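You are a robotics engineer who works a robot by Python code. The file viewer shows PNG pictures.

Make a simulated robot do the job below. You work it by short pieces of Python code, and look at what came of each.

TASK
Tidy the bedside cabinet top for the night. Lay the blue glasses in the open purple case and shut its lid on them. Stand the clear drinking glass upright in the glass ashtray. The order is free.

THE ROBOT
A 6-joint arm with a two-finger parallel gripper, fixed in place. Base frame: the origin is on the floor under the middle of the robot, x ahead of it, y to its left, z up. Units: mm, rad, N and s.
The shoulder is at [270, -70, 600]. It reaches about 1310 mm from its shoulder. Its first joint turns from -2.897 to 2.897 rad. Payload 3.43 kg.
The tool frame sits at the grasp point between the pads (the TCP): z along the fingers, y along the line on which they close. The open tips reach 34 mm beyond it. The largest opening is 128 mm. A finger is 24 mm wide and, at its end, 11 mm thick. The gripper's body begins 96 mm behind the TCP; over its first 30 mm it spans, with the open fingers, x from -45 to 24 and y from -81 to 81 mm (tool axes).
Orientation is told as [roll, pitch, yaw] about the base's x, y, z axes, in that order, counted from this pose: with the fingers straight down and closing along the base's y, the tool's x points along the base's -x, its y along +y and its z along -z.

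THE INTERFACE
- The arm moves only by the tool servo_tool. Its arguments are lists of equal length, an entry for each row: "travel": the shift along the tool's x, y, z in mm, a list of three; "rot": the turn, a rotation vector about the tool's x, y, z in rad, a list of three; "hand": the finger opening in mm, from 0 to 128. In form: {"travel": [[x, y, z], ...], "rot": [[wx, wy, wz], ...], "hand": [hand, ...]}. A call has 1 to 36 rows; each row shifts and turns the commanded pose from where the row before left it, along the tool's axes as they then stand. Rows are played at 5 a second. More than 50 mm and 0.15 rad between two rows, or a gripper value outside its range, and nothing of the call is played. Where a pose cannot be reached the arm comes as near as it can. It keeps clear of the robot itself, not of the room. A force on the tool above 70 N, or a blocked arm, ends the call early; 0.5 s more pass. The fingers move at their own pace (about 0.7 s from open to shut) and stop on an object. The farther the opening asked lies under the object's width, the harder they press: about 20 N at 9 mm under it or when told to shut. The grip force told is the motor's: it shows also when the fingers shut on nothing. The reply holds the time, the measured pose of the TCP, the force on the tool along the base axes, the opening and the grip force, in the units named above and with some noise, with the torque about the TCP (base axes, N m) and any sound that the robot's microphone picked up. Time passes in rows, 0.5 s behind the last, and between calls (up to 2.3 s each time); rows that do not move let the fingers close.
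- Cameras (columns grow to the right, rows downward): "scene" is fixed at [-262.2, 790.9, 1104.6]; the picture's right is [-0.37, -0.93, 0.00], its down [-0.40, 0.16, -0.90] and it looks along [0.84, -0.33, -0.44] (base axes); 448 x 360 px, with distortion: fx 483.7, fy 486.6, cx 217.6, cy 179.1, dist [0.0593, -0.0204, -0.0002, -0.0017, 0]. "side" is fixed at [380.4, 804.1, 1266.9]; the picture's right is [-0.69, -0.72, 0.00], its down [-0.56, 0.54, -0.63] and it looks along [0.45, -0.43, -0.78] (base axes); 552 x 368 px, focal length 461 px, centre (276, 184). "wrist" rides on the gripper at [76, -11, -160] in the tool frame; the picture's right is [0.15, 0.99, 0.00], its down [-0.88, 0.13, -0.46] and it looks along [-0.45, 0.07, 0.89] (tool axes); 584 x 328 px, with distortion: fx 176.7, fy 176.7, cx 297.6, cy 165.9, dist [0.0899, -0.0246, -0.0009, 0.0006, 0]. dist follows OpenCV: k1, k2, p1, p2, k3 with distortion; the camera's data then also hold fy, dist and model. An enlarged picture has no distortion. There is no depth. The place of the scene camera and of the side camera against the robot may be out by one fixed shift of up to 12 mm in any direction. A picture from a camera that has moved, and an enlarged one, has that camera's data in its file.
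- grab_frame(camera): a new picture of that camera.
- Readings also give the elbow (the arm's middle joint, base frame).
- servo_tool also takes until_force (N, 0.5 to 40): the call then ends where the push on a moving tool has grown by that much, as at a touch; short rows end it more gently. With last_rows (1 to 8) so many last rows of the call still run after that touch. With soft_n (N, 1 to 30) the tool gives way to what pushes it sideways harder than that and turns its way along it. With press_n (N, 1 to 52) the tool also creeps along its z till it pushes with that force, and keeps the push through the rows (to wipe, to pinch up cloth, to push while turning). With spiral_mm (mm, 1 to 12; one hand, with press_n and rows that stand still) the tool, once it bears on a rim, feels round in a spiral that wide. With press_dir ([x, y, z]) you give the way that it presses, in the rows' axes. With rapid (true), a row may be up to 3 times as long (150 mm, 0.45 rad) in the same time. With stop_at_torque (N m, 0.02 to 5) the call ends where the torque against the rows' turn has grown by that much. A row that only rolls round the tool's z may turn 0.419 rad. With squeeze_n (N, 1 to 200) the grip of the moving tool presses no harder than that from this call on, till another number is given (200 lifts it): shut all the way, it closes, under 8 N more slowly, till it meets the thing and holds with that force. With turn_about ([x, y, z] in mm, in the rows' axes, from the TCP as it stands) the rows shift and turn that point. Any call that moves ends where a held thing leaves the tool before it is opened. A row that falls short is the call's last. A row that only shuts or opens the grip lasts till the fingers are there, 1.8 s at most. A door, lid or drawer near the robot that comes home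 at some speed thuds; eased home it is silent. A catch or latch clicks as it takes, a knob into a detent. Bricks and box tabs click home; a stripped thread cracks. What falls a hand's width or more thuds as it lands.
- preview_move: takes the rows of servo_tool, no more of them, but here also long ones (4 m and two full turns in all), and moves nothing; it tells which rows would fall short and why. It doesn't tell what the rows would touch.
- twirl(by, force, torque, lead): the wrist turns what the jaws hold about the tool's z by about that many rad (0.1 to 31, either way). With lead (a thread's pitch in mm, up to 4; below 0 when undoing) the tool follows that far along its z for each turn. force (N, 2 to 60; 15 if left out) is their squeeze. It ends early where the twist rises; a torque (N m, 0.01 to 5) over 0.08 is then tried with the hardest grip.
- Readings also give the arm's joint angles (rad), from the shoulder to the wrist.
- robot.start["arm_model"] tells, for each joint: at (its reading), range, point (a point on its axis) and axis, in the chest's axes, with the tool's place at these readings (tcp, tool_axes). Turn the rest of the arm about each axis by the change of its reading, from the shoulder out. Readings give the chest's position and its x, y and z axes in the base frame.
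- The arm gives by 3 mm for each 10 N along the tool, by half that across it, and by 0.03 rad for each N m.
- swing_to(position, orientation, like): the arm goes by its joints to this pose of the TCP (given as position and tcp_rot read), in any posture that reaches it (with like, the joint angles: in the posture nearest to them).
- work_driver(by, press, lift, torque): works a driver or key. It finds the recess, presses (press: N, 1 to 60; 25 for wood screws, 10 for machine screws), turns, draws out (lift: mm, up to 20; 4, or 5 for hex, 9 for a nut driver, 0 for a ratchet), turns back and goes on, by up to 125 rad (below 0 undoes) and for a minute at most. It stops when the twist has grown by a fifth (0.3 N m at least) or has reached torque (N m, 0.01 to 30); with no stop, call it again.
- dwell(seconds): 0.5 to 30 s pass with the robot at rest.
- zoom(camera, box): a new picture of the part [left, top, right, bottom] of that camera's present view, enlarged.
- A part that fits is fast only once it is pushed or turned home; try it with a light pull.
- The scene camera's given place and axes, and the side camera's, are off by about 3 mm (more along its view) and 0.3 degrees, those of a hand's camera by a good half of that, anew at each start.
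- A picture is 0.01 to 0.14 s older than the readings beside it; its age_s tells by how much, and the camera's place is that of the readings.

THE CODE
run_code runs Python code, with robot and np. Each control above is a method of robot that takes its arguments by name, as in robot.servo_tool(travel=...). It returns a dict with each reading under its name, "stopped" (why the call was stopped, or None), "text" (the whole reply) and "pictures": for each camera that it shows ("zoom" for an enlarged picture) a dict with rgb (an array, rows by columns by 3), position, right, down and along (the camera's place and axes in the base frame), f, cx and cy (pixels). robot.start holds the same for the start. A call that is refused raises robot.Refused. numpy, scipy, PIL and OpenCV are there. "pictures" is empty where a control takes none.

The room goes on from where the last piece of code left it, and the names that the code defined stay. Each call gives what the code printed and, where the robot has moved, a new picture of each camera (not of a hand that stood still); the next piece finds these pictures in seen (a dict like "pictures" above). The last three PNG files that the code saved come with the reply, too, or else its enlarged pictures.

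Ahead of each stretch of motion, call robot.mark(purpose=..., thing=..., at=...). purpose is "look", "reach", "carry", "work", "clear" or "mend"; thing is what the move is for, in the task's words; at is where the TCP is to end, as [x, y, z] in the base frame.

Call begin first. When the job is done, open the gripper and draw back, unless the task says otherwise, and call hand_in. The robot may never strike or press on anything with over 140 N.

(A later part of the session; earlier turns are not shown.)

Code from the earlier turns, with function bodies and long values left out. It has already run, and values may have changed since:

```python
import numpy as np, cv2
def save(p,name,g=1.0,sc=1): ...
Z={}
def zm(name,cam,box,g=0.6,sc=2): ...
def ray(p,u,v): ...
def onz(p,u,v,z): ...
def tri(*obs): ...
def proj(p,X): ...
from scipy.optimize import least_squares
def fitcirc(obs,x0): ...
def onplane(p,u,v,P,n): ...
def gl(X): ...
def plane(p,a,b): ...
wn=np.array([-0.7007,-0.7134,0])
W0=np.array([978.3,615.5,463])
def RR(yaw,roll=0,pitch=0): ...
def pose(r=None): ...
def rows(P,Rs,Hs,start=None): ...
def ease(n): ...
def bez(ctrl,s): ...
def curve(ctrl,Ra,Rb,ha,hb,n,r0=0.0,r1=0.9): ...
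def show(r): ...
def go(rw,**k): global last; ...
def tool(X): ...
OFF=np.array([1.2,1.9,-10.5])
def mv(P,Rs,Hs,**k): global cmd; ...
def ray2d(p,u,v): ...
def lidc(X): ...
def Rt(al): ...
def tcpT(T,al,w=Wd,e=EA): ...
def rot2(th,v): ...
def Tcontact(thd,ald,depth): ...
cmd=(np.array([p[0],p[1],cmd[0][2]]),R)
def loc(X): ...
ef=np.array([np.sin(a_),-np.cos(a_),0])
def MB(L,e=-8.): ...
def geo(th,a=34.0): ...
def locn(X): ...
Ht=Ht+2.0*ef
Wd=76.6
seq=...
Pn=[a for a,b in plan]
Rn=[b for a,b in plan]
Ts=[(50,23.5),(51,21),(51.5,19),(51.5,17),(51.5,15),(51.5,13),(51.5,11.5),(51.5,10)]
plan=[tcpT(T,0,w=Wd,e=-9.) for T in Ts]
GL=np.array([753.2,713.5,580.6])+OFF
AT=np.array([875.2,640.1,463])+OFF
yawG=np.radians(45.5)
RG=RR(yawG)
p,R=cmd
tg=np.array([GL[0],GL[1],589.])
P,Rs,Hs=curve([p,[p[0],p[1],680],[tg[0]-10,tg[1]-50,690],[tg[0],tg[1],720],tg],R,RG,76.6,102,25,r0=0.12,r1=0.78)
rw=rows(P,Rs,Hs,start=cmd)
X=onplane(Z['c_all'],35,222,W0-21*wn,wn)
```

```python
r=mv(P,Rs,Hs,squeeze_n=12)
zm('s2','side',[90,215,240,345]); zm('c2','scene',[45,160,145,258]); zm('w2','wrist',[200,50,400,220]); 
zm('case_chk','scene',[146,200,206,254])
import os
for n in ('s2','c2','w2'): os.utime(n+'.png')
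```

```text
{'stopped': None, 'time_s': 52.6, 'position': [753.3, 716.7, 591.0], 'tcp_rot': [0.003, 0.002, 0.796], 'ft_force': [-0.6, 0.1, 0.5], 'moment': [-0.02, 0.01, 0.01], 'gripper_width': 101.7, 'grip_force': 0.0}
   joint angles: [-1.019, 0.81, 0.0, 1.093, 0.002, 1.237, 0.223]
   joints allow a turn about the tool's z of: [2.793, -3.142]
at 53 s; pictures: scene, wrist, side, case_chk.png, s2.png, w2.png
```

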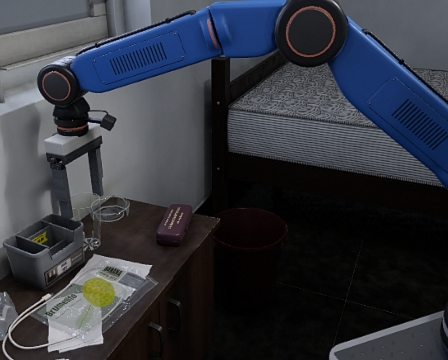

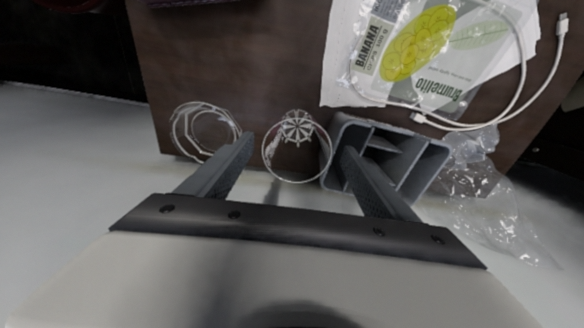

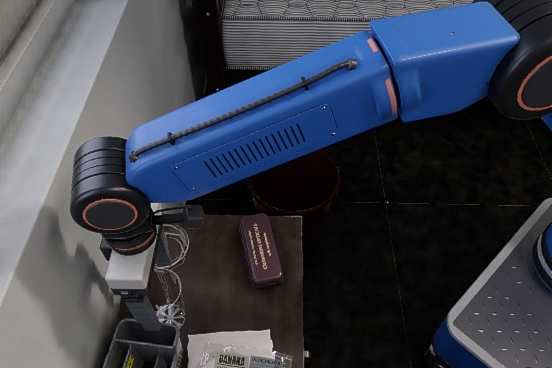

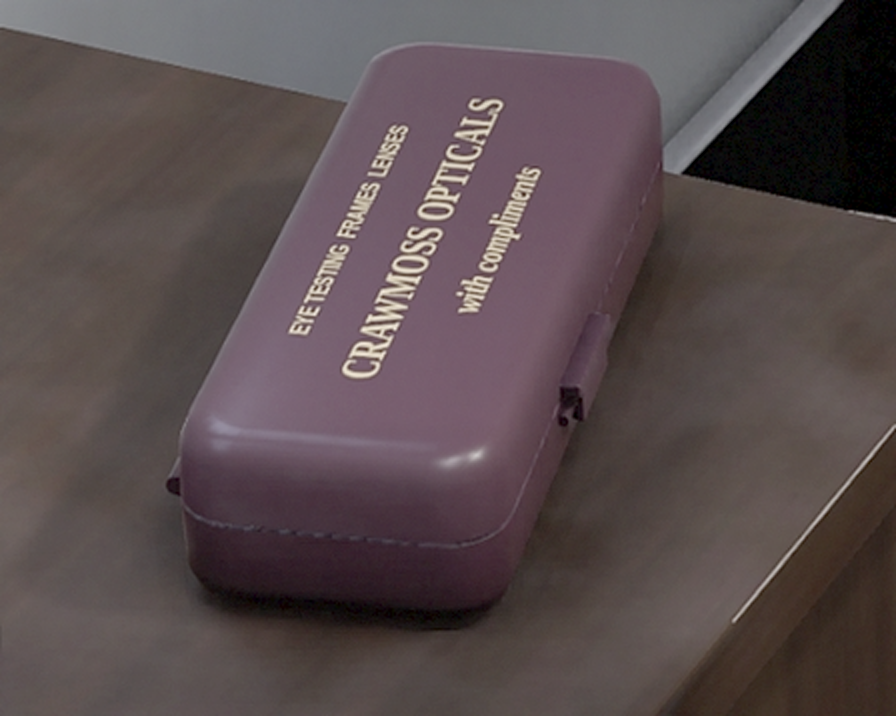

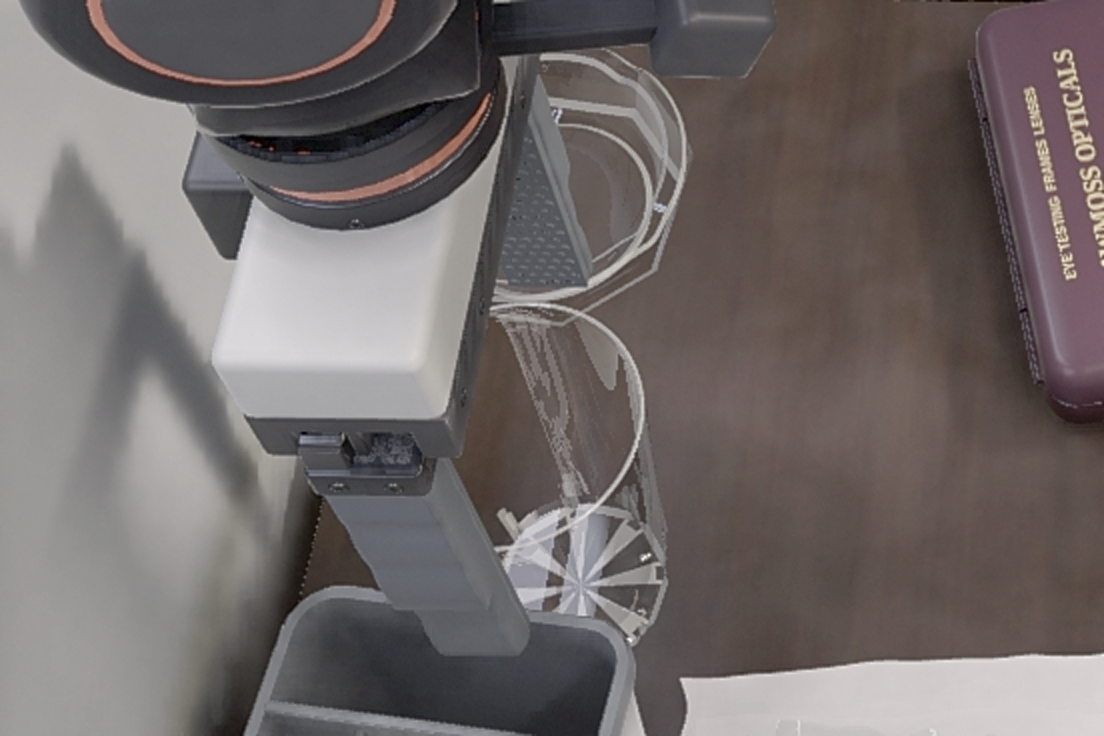

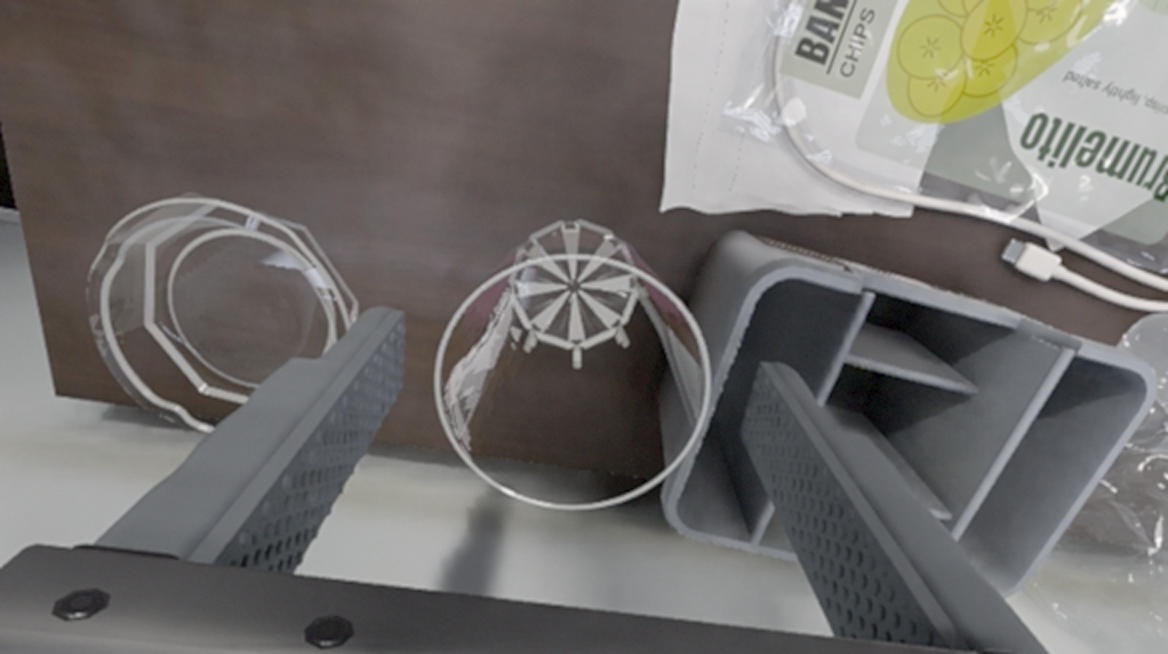

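```python
Wz=Z['w2']; p,R=pose()
def tool(X): return (R.T@(np.array(X)-p)).round(1)
pts=[(437,385),(470,300),(575,256),(670,293),(709,385),(670,470),(580,507),(485,477)]
def fitz(p_,pts,z,x0):
    X=np.array([onz(p_,u,v,z) for u,v in pts]); s=least_squares(lambda x:np.hypot(X[:,0]-x[0],X[:,1]-x[1])-x[2],x0); return s.x
c=fitz(Wz,pts,570.1,[754,715,38]); print(c,tool([c[0],c[1],570.1]))
b=onz(Wz,574,286,452); print('base',b,tool(b))
print('finger inner tips',[tool(onz(Wz,u,v,p[2]-34)).tolist() for u,v in ((405,313),(402,388),(762,363),(741,432))])
t=fitz(Wz,[(170,290),(200,242),(250,233),(305,265),(336,320),(205,365)],452.5,[876,642,35]); print('tray foot ring',t,'static',AT)
S=Z['s2']; print('near finger tip centre in side cam',tool(onz(S,480,655,p[2]-34+11.5)+OFF), 'far',tool(onz(S,586,285,p[2]-34+11.5)+OFF))
print('cmd',cmd[0],'glass static',tool(GL))
```

```text
[754.77207417 715.97645682  38.02727128] [-0.6 -1.6 20.9]
base [754.59667047 716.11574778 452.        ] [ -0.8  -1.8 139. ]
finger inner tips [[11.4, -51.9, 33.9], [-12.0, -52.0, 33.8], [11.3, 53.0, 34.2], [-11.7, 52.5, 34.1]]
tray foot ring [876.06345386 643.62322038  35.453772  ] static [876.4 642.  452.5]
near finger tip centre in side cam [ 0.9 61.1 33.2] far [ 12.1 -52.6  32.9]
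cmd [754.4 715.4 589. ] glass static [ 0.1 -1.8 20.9]
at 53 s; pictures: none, as the robot has not moved
```

```python
p,R=cmd
q=p+R@np.array([-0.3,-0.7,0.5])
r=mv([q]*2,[R]*2,[90,84])
r=mv([q],[R],[0],squeeze_n=12)
zm('c2','scene',[45,160,145,258]); zm('w2','wrist',[200,50,400,220])
```

```text
{'stopped': None, 'time_s': 54.0, 'position': [754.9, 714.3, 591.3], 'tcp_rot': [0.005, -0.004, 0.795], 'ft_force': [-0.2, 0.6, 0.5], 'moment': [0.03, -0.03, 0.01], 'gripper_width': 83.6, 'grip_force': 0.0}
   joint angles: [-1.018, 0.806, 0.0, 1.1, 0.003, 1.229, 0.22]
   joints allow a turn about the tool's z of: [2.793, -3.142]
{'stopped': None, 'time_s': 55.2, 'position': [754.5, 715.9, 589.3], 'tcp_rot': [0.0, 0.001, 0.796], 'ft_force': [0.2, -0.3, 0.4], 'moment': [-0.04, 0.06, 0.01], 'gripper_width': 75.8, 'grip_force': 12.0}
   mean force: [0.22, -0.27, 0.48]
   joint angles: [-1.019, 0.812, 0.0, 1.093, -0.002, 1.236, 0.223]
   joints allow a turn about the tool's z of: [2.793, -3.142]
at 55 s; pictures: scene, wrist, side, c2.png, w2.png
```

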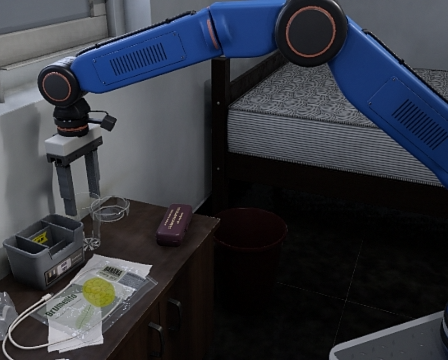

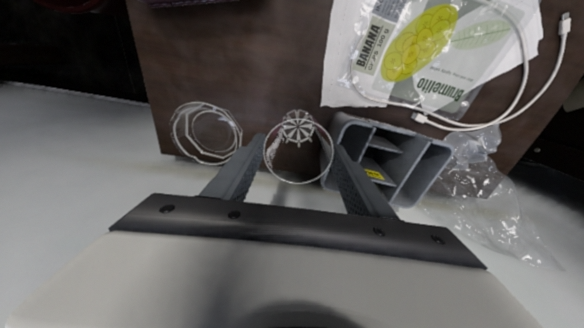

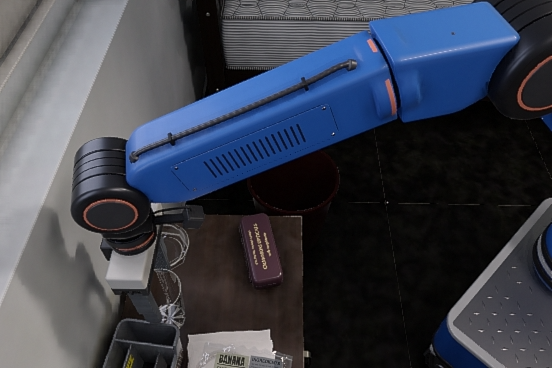

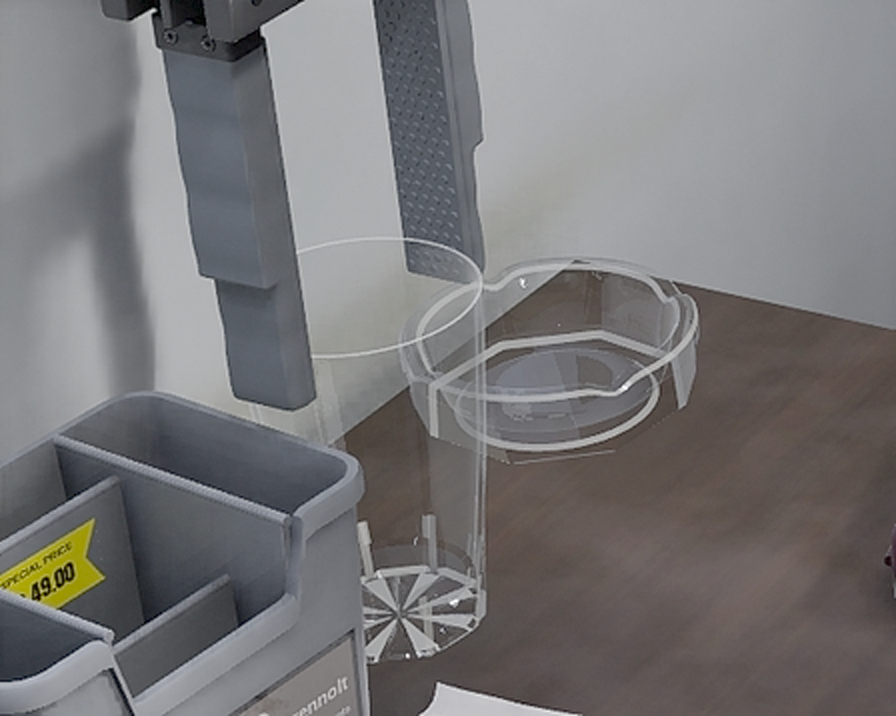

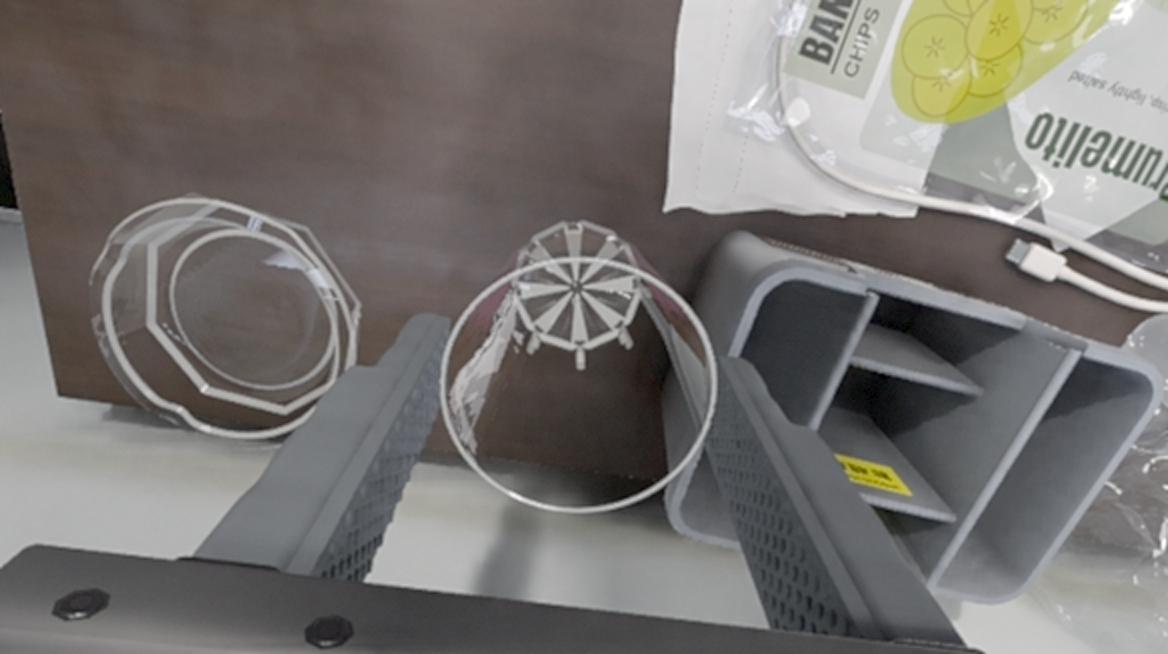

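```python
p,R=cmd
tg=np.array([876.2,642.6,620.])
robot.mark(purpose='carry',thing='clear drinking glass into the glass ashtray',at=[876.2,642.6,595.])
P,Rs,Hs=curve([p,[p[0],p[1],655],[p[0]+5,p[1]-3,655],[tg[0],tg[1],660],[tg[0],tg[1],655],tg],R,R,0,0,17)
print(np.round(P).tolist())
r=mv(P,Rs,Hs)
zm('s2','side',[110,200,220,300]); zm('c2','scene',[72,150,152,232]); zm('w2','wrist',[230,70,370,200])
```

```text
[[755.0, 715.0, 590.0], [755.0, 715.0, 596.0], [755.0, 715.0, 605.0], [757.0, 714.0, 616.0], [761.0, 712.0, 629.0], [770.0, 706.0, 640.0], [783.0, 698.0, 647.0], [799.0, 689.0, 651.0], [814.0, 680.0, 653.0], [830.0, 670.0, 654.0], [845.0, 662.0, 653.0], [858.0, 654.0, 650.0], [869.0, 647.0, 645.0], [875.0, 643.0, 636.0], [876.0, 643.0, 627.0], [876.0, 643.0, 622.0], [876.0, 643.0, 620.0]]
{'stopped': None, 'time_s': 58.9, 'position': [877.0, 643.0, 621.0], 'tcp_rot': [-0.002, -0.001, 0.794], 'ft_force': [0.2, 0.9, -2.0], 'moment': [0.0, 0.0, -0.02], 'gripper_width': 75.8, 'grip_force': 12.2}
   joint angles: [-0.866, 0.824, 0.0, 1.004, -0.002, 1.311, 0.072]
   joints allow a turn about the tool's z of: [2.793, -2.967]
at 59 s; pictures: scene, wrist, side, s2.png, c2.png, w2.png
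```

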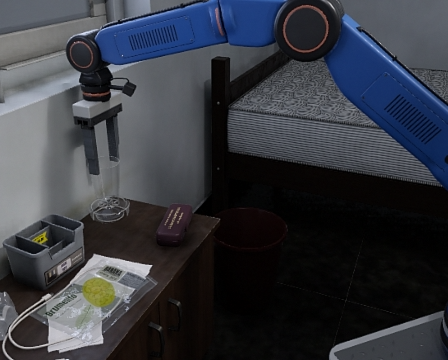

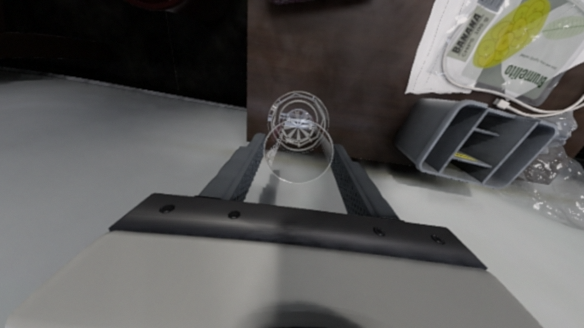

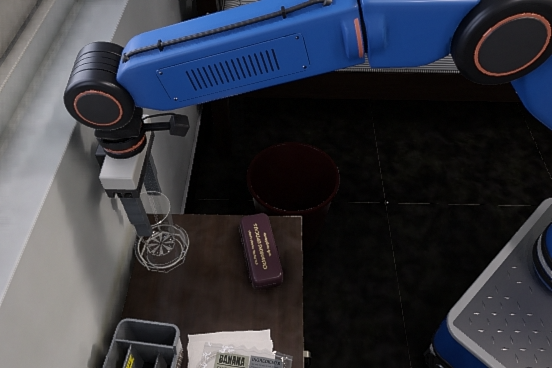

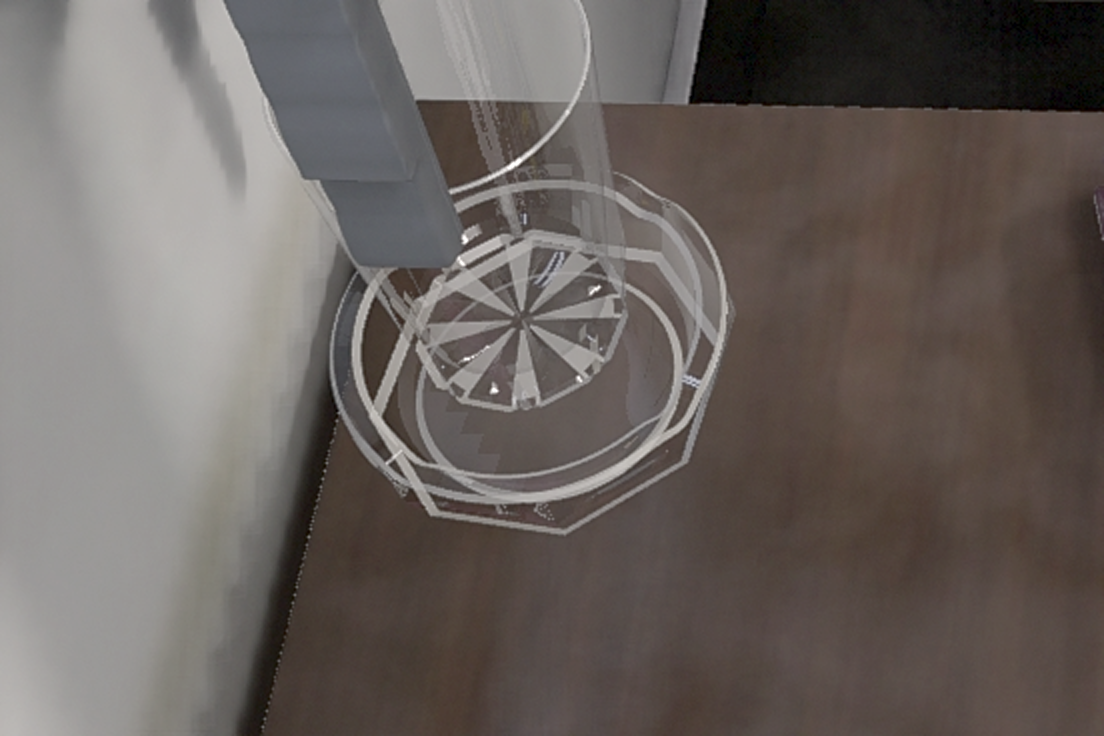

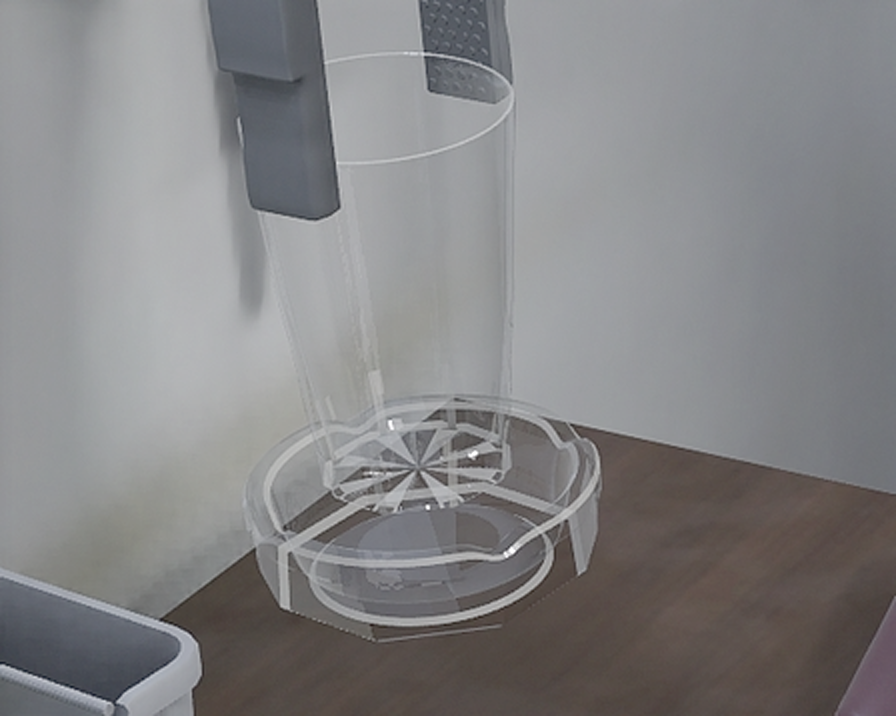

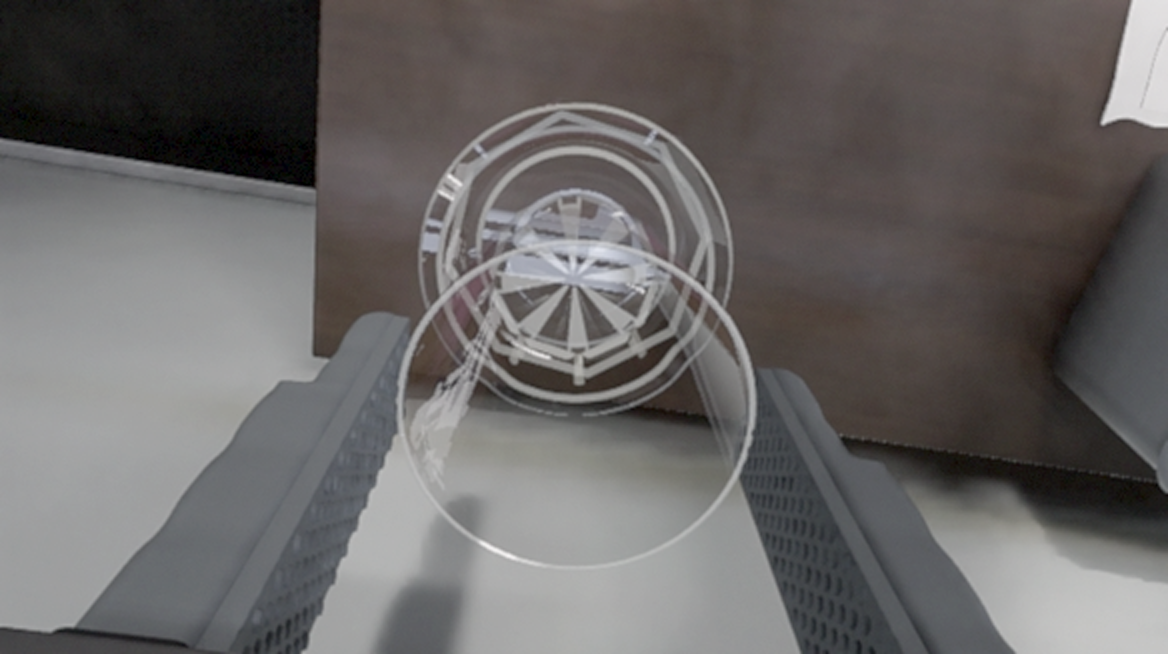

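```python
X,e=tri((Z['s2'],523,320),(Z['c2'],418,467)); print('glass base',X,e,'tray centre [875.2,640.1]')
d=np.array([875.2,640.1])-X[:2]; print(d)
if np.linalg.norm(d)<5:
    p,R=cmd; d=d*0.5
    zs=[615,610,606,602.5,599.5,597,595,593,591,589]
    r=mv([np.array([p[0]+d[0],p[1]+d[1],z]) for z in zs],[R]*len(zs),[0]*len(zs),until_force=3)
    zm('s2','side',[110,200,220,300]); zm('c2','scene',[72,150,152,232]); zm('w2','wrist',[230,70,370,200])
```

```text
glass base [875.5 641.  495.6] [0.3, 0.3] tray centre [875.2,640.1]
[-0.3 -0.9]
{'stopped': "stopped in row 9: the force on the tool changed by as much as was asked; the commanded pose now lies on the row's line, as far along as the tool got", 'time_s': 61.2, 'position': [876.9, 643.0, 595.3], 'tcp_rot': [0.0, -0.001, 0.794], 'ft_force': [-0.5, -0.8, -1.6], 'moment': [0.04, 0.05, 0.03], 'gripper_width': 75.8, 'grip_force': 12.6}
   joint angles: [-0.866, 0.834, 0.0, 1.033, -0.002, 1.269, 0.072]
   joints allow a turn about the tool's z of: [2.793, -2.967]
   stopped in row 9: the force on the tool changed by as much as was asked; the commanded pose now lies on the row's line, as far along as the tool got
at 61 s; pictures: scene, wrist, side, s2.png, c2.png, w2.png
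```

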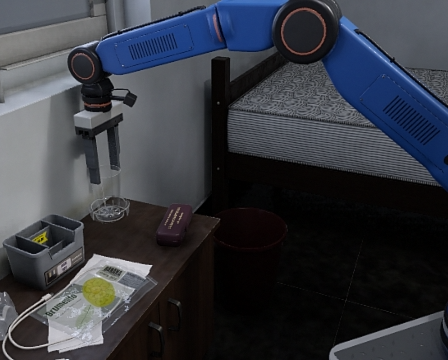

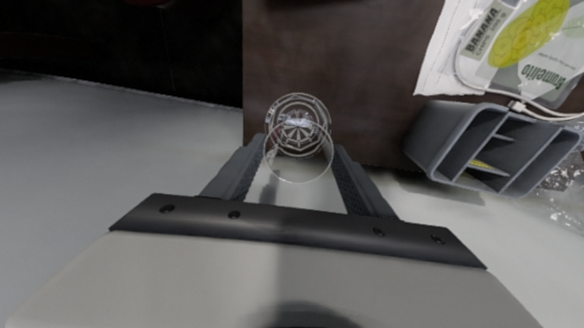

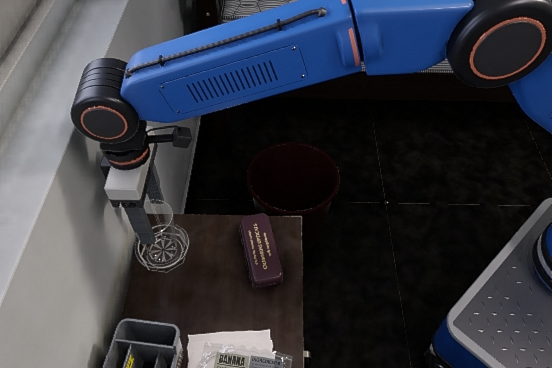

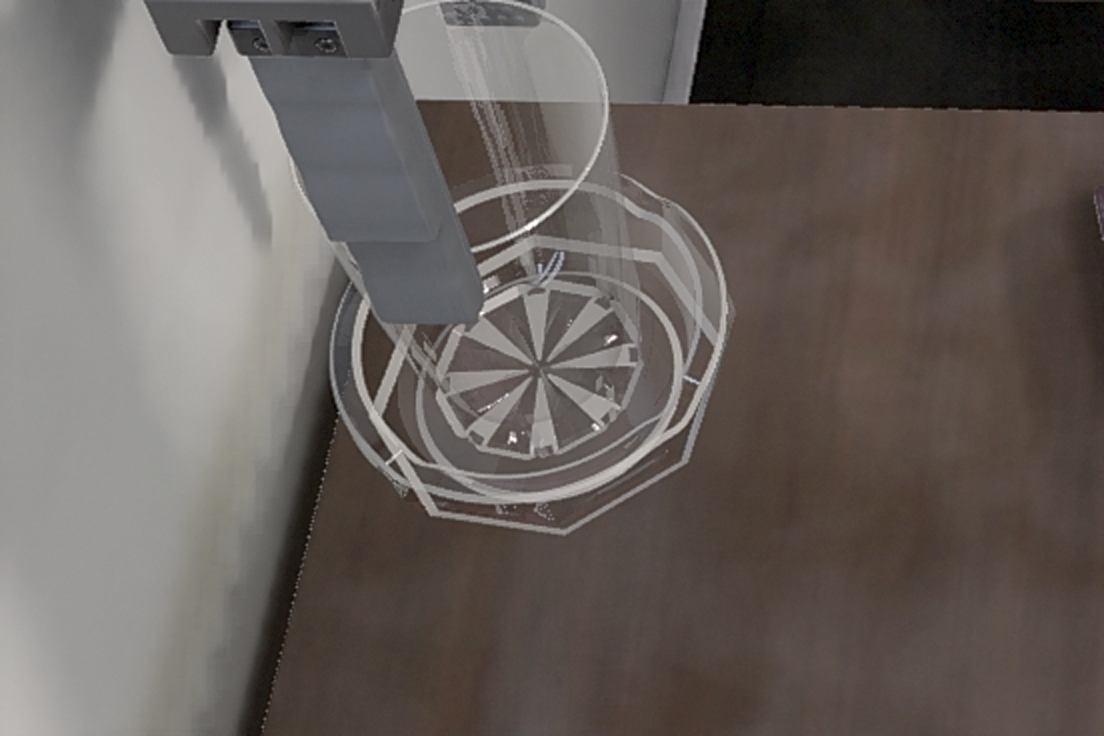

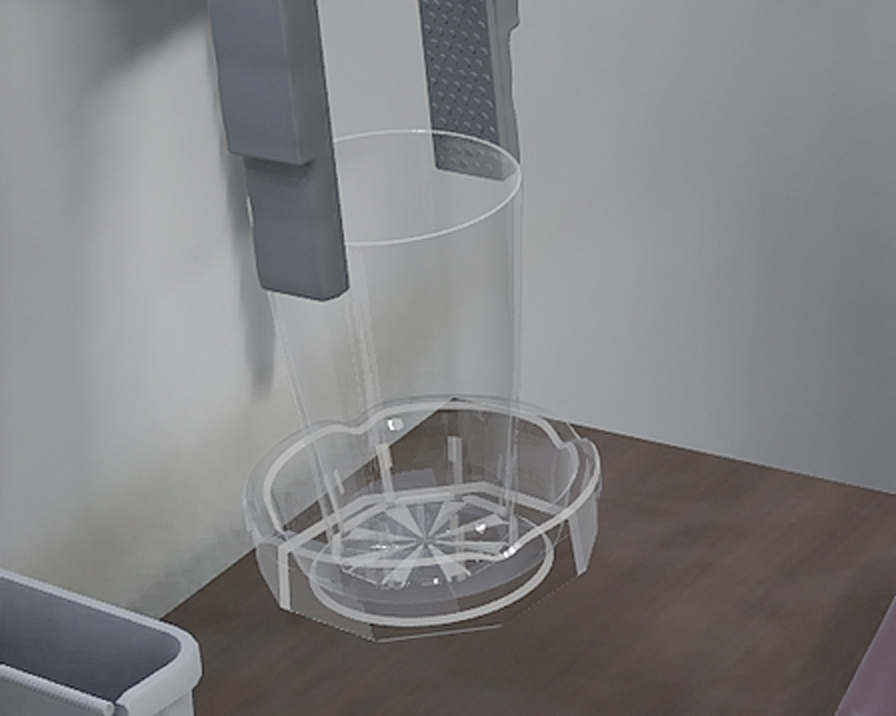

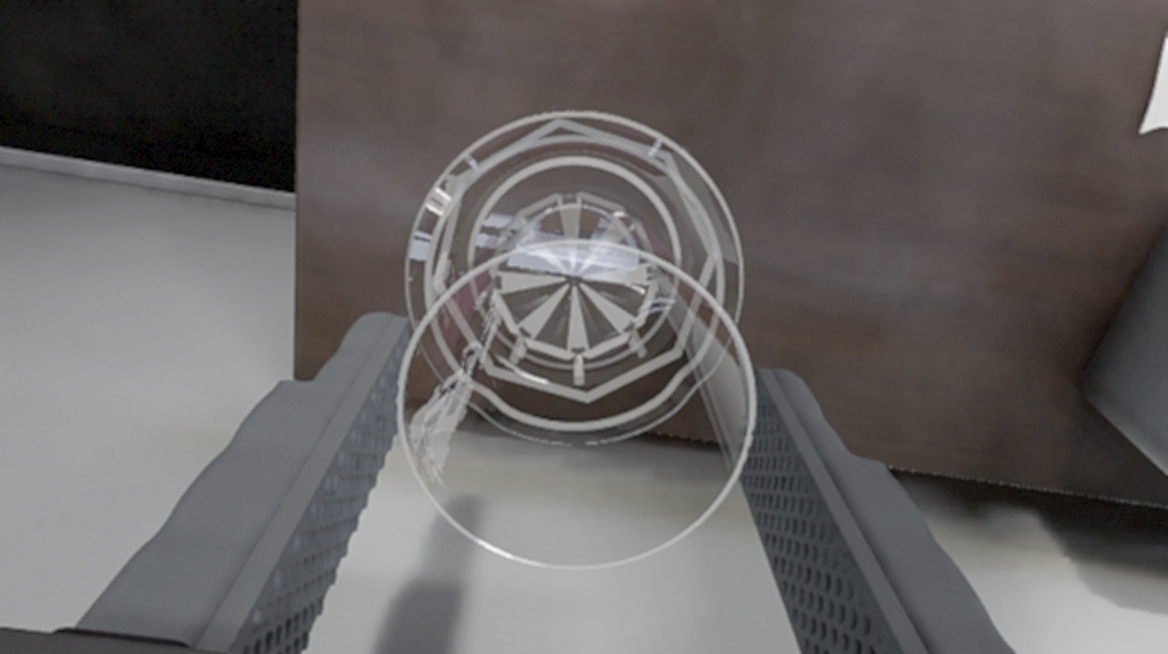

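```python
p,R=cmd
end=np.array([760,480,730.])
robot.mark(purpose='clear',thing='clear drinking glass in the glass ashtray',at=end.tolist())
q=p+np.array([0,0,-0.6])
r=mv([q]*4,[R]*4,[104]*4)
if r['gripper_width']>90:
    P,Rs,Hs=curve([q,[q[0],q[1],700],[q[0],q[1],725],end],R,R,104,104,14)
    print(np.round(P).tolist())
    r=mv(P,Rs,Hs)
zm('s2','side',[100,185,320,368]); zm('c2','scene',[50,160,230,300]); zm('c3','scene',[72,155,152,232])
```

```text
{'stopped': None, 'time_s': 62.6, 'position': [875.9, 642.3, 597.2], 'tcp_rot': [0.0, 0.001, 0.794], 'ft_force': [0.7, 0.9, 0.0], 'moment': [0.02, 0.0, 0.01], 'gripper_width': 103.9, 'grip_force': 0.0}
   mean force: [0.05, 0.41, -0.14]
   joint angles: [-0.867, 0.834, 0.0, 1.035, -0.002, 1.269, 0.073]
   joints allow a turn about the tool's z of: [2.793, -2.967]
[[877.0, 643.0, 599.0], [877.0, 643.0, 610.0], [877.0, 643.0, 628.0], [876.0, 641.0, 651.0], [872.0, 636.0, 678.0], [861.0, 621.0, 701.0], [845.0, 598.0, 715.0], [826.0, 573.0, 722.0], [809.0, 548.0, 726.0], [793.0, 526.0, 728.0], [779.0, 507.0, 729.0], [769.0, 492.0, 730.0], [762.0, 483.0, 730.0], [760.0, 480.0, 730.0]]
{'stopped': None, 'time_s': 65.9, 'position': [761.1, 480.0, 731.9], 'tcp_rot': [0.0, -0.001, 0.794], 'ft_force': [-0.4, -0.3, -0.9], 'moment': [0.02, 0.02, 0.03], 'gripper_width': 103.9, 'grip_force': 0.1}
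   joint angles: [-0.843, 0.394, 0.0, 1.527, -0.002, 1.218, 0.049]
   joints allow a turn about the tool's z of: [2.967, -2.967]
at 66 s; pictures: scene, wrist, side, s2.png, c2.png, c3.png
```

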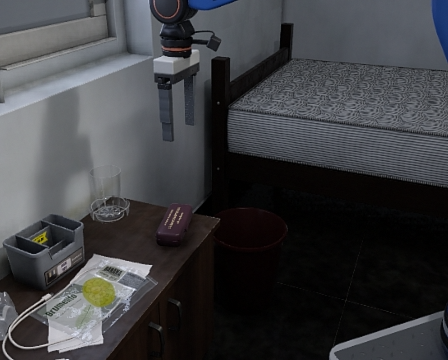

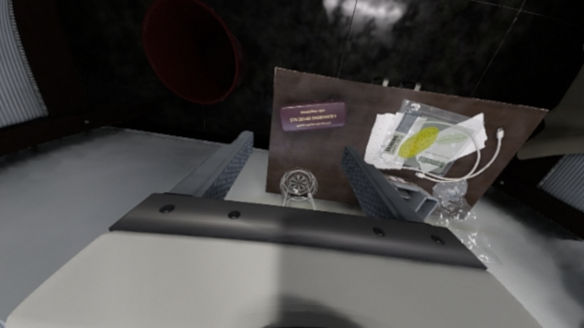

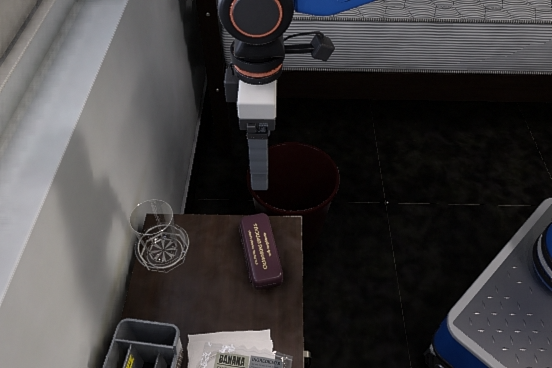

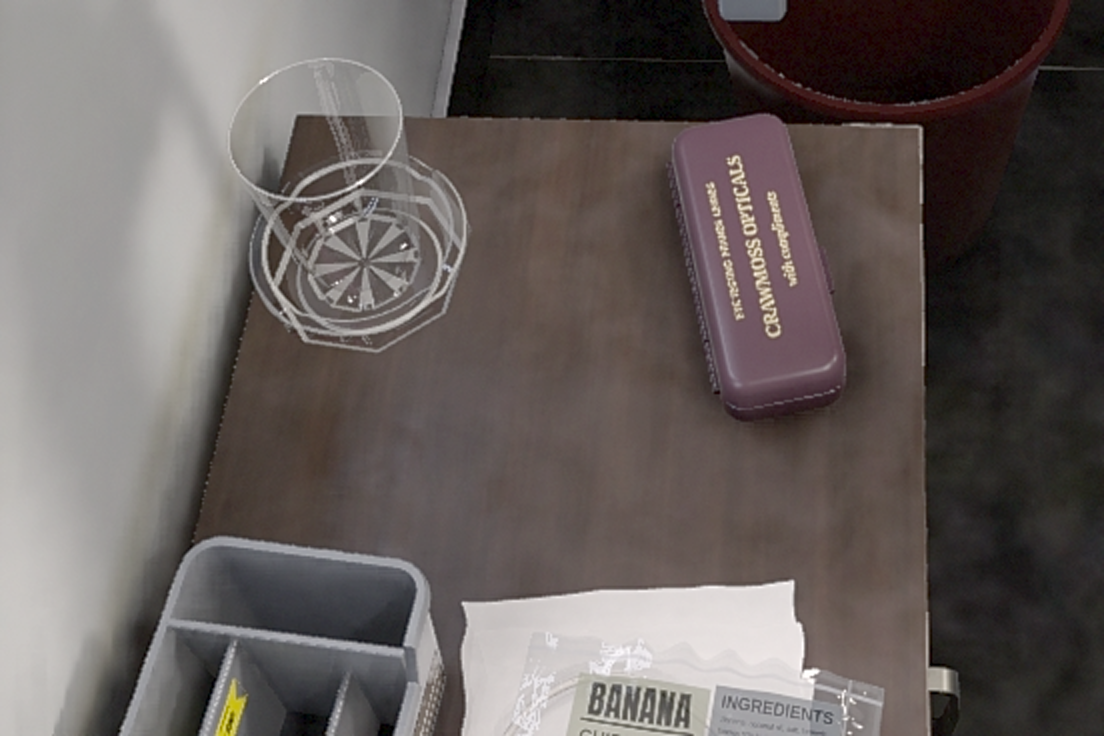

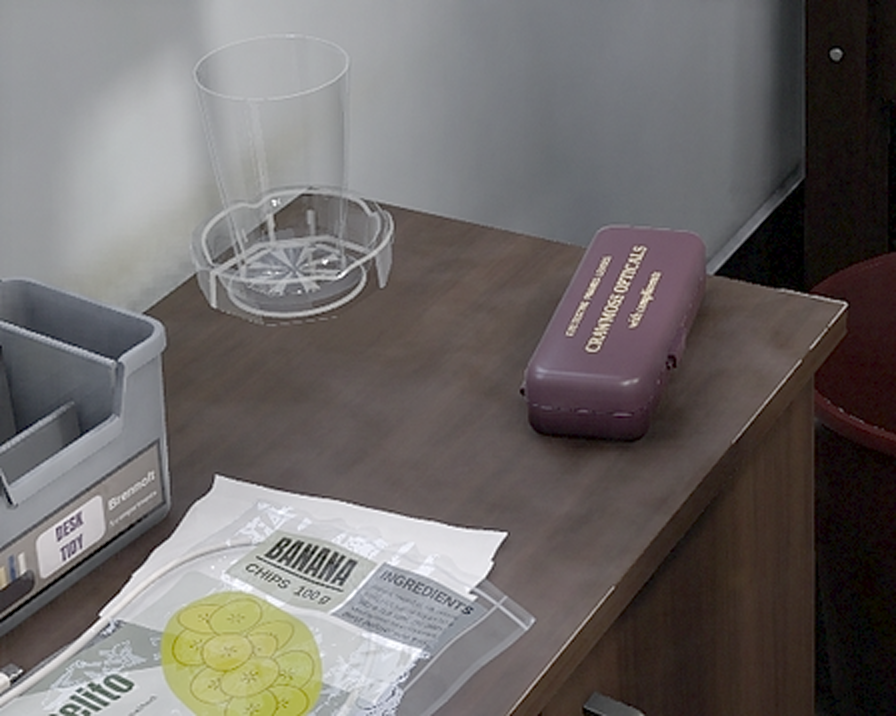

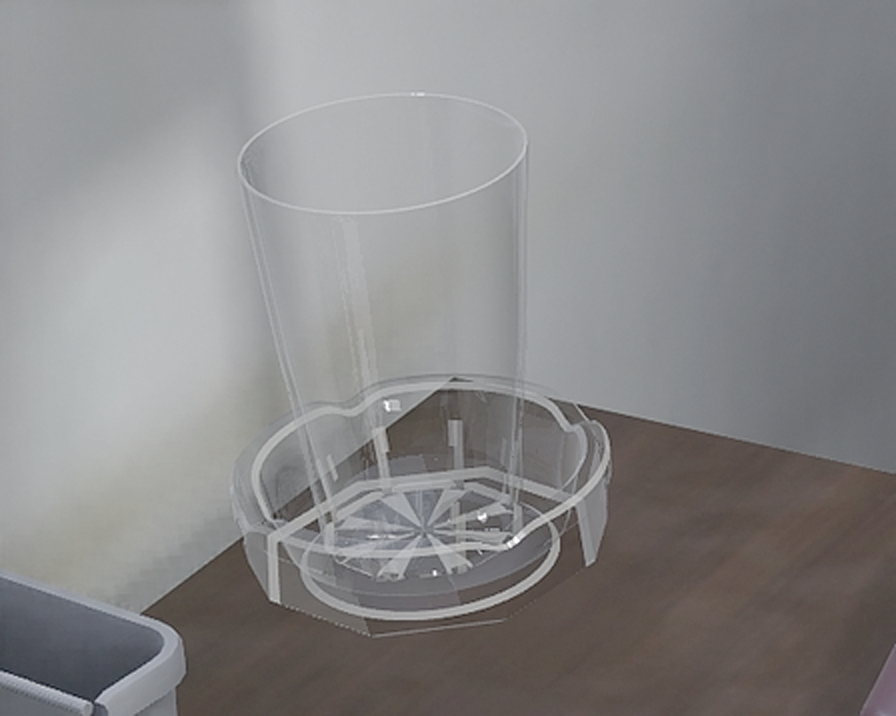

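```python
S,C=Z['s2'],Z['c3']
print('base',tri((S,364,263),(C,425,531)))
print('rim',fitcirc([(S,[(230,143),(265,80),(325,59),(380,75),(402,115),(370,175),(305,200),(252,185)]),(C,[(239,165),(300,113),(418,94),(490,105),(527,142),(470,192),(350,213),(275,201)])],[875,640,587,38]))
print('case hinge end shift',(tri((S,718,392),(Z['c2'],523,392))[0]-[706.1,584,480.8]).round(1))
```

```text
base (array([876.1, 641.2, 469.6]), [0.6, 0.6])
rim (array([874.4, 641. , 588.3,  37.9]), np.float64(0.37))
case hinge end shift [ -7.2 -19.3  -0.2]
at 66 s; pictures: none, as the robot has not moved
```

Request:
hand_in()

```text
Handed in.
```

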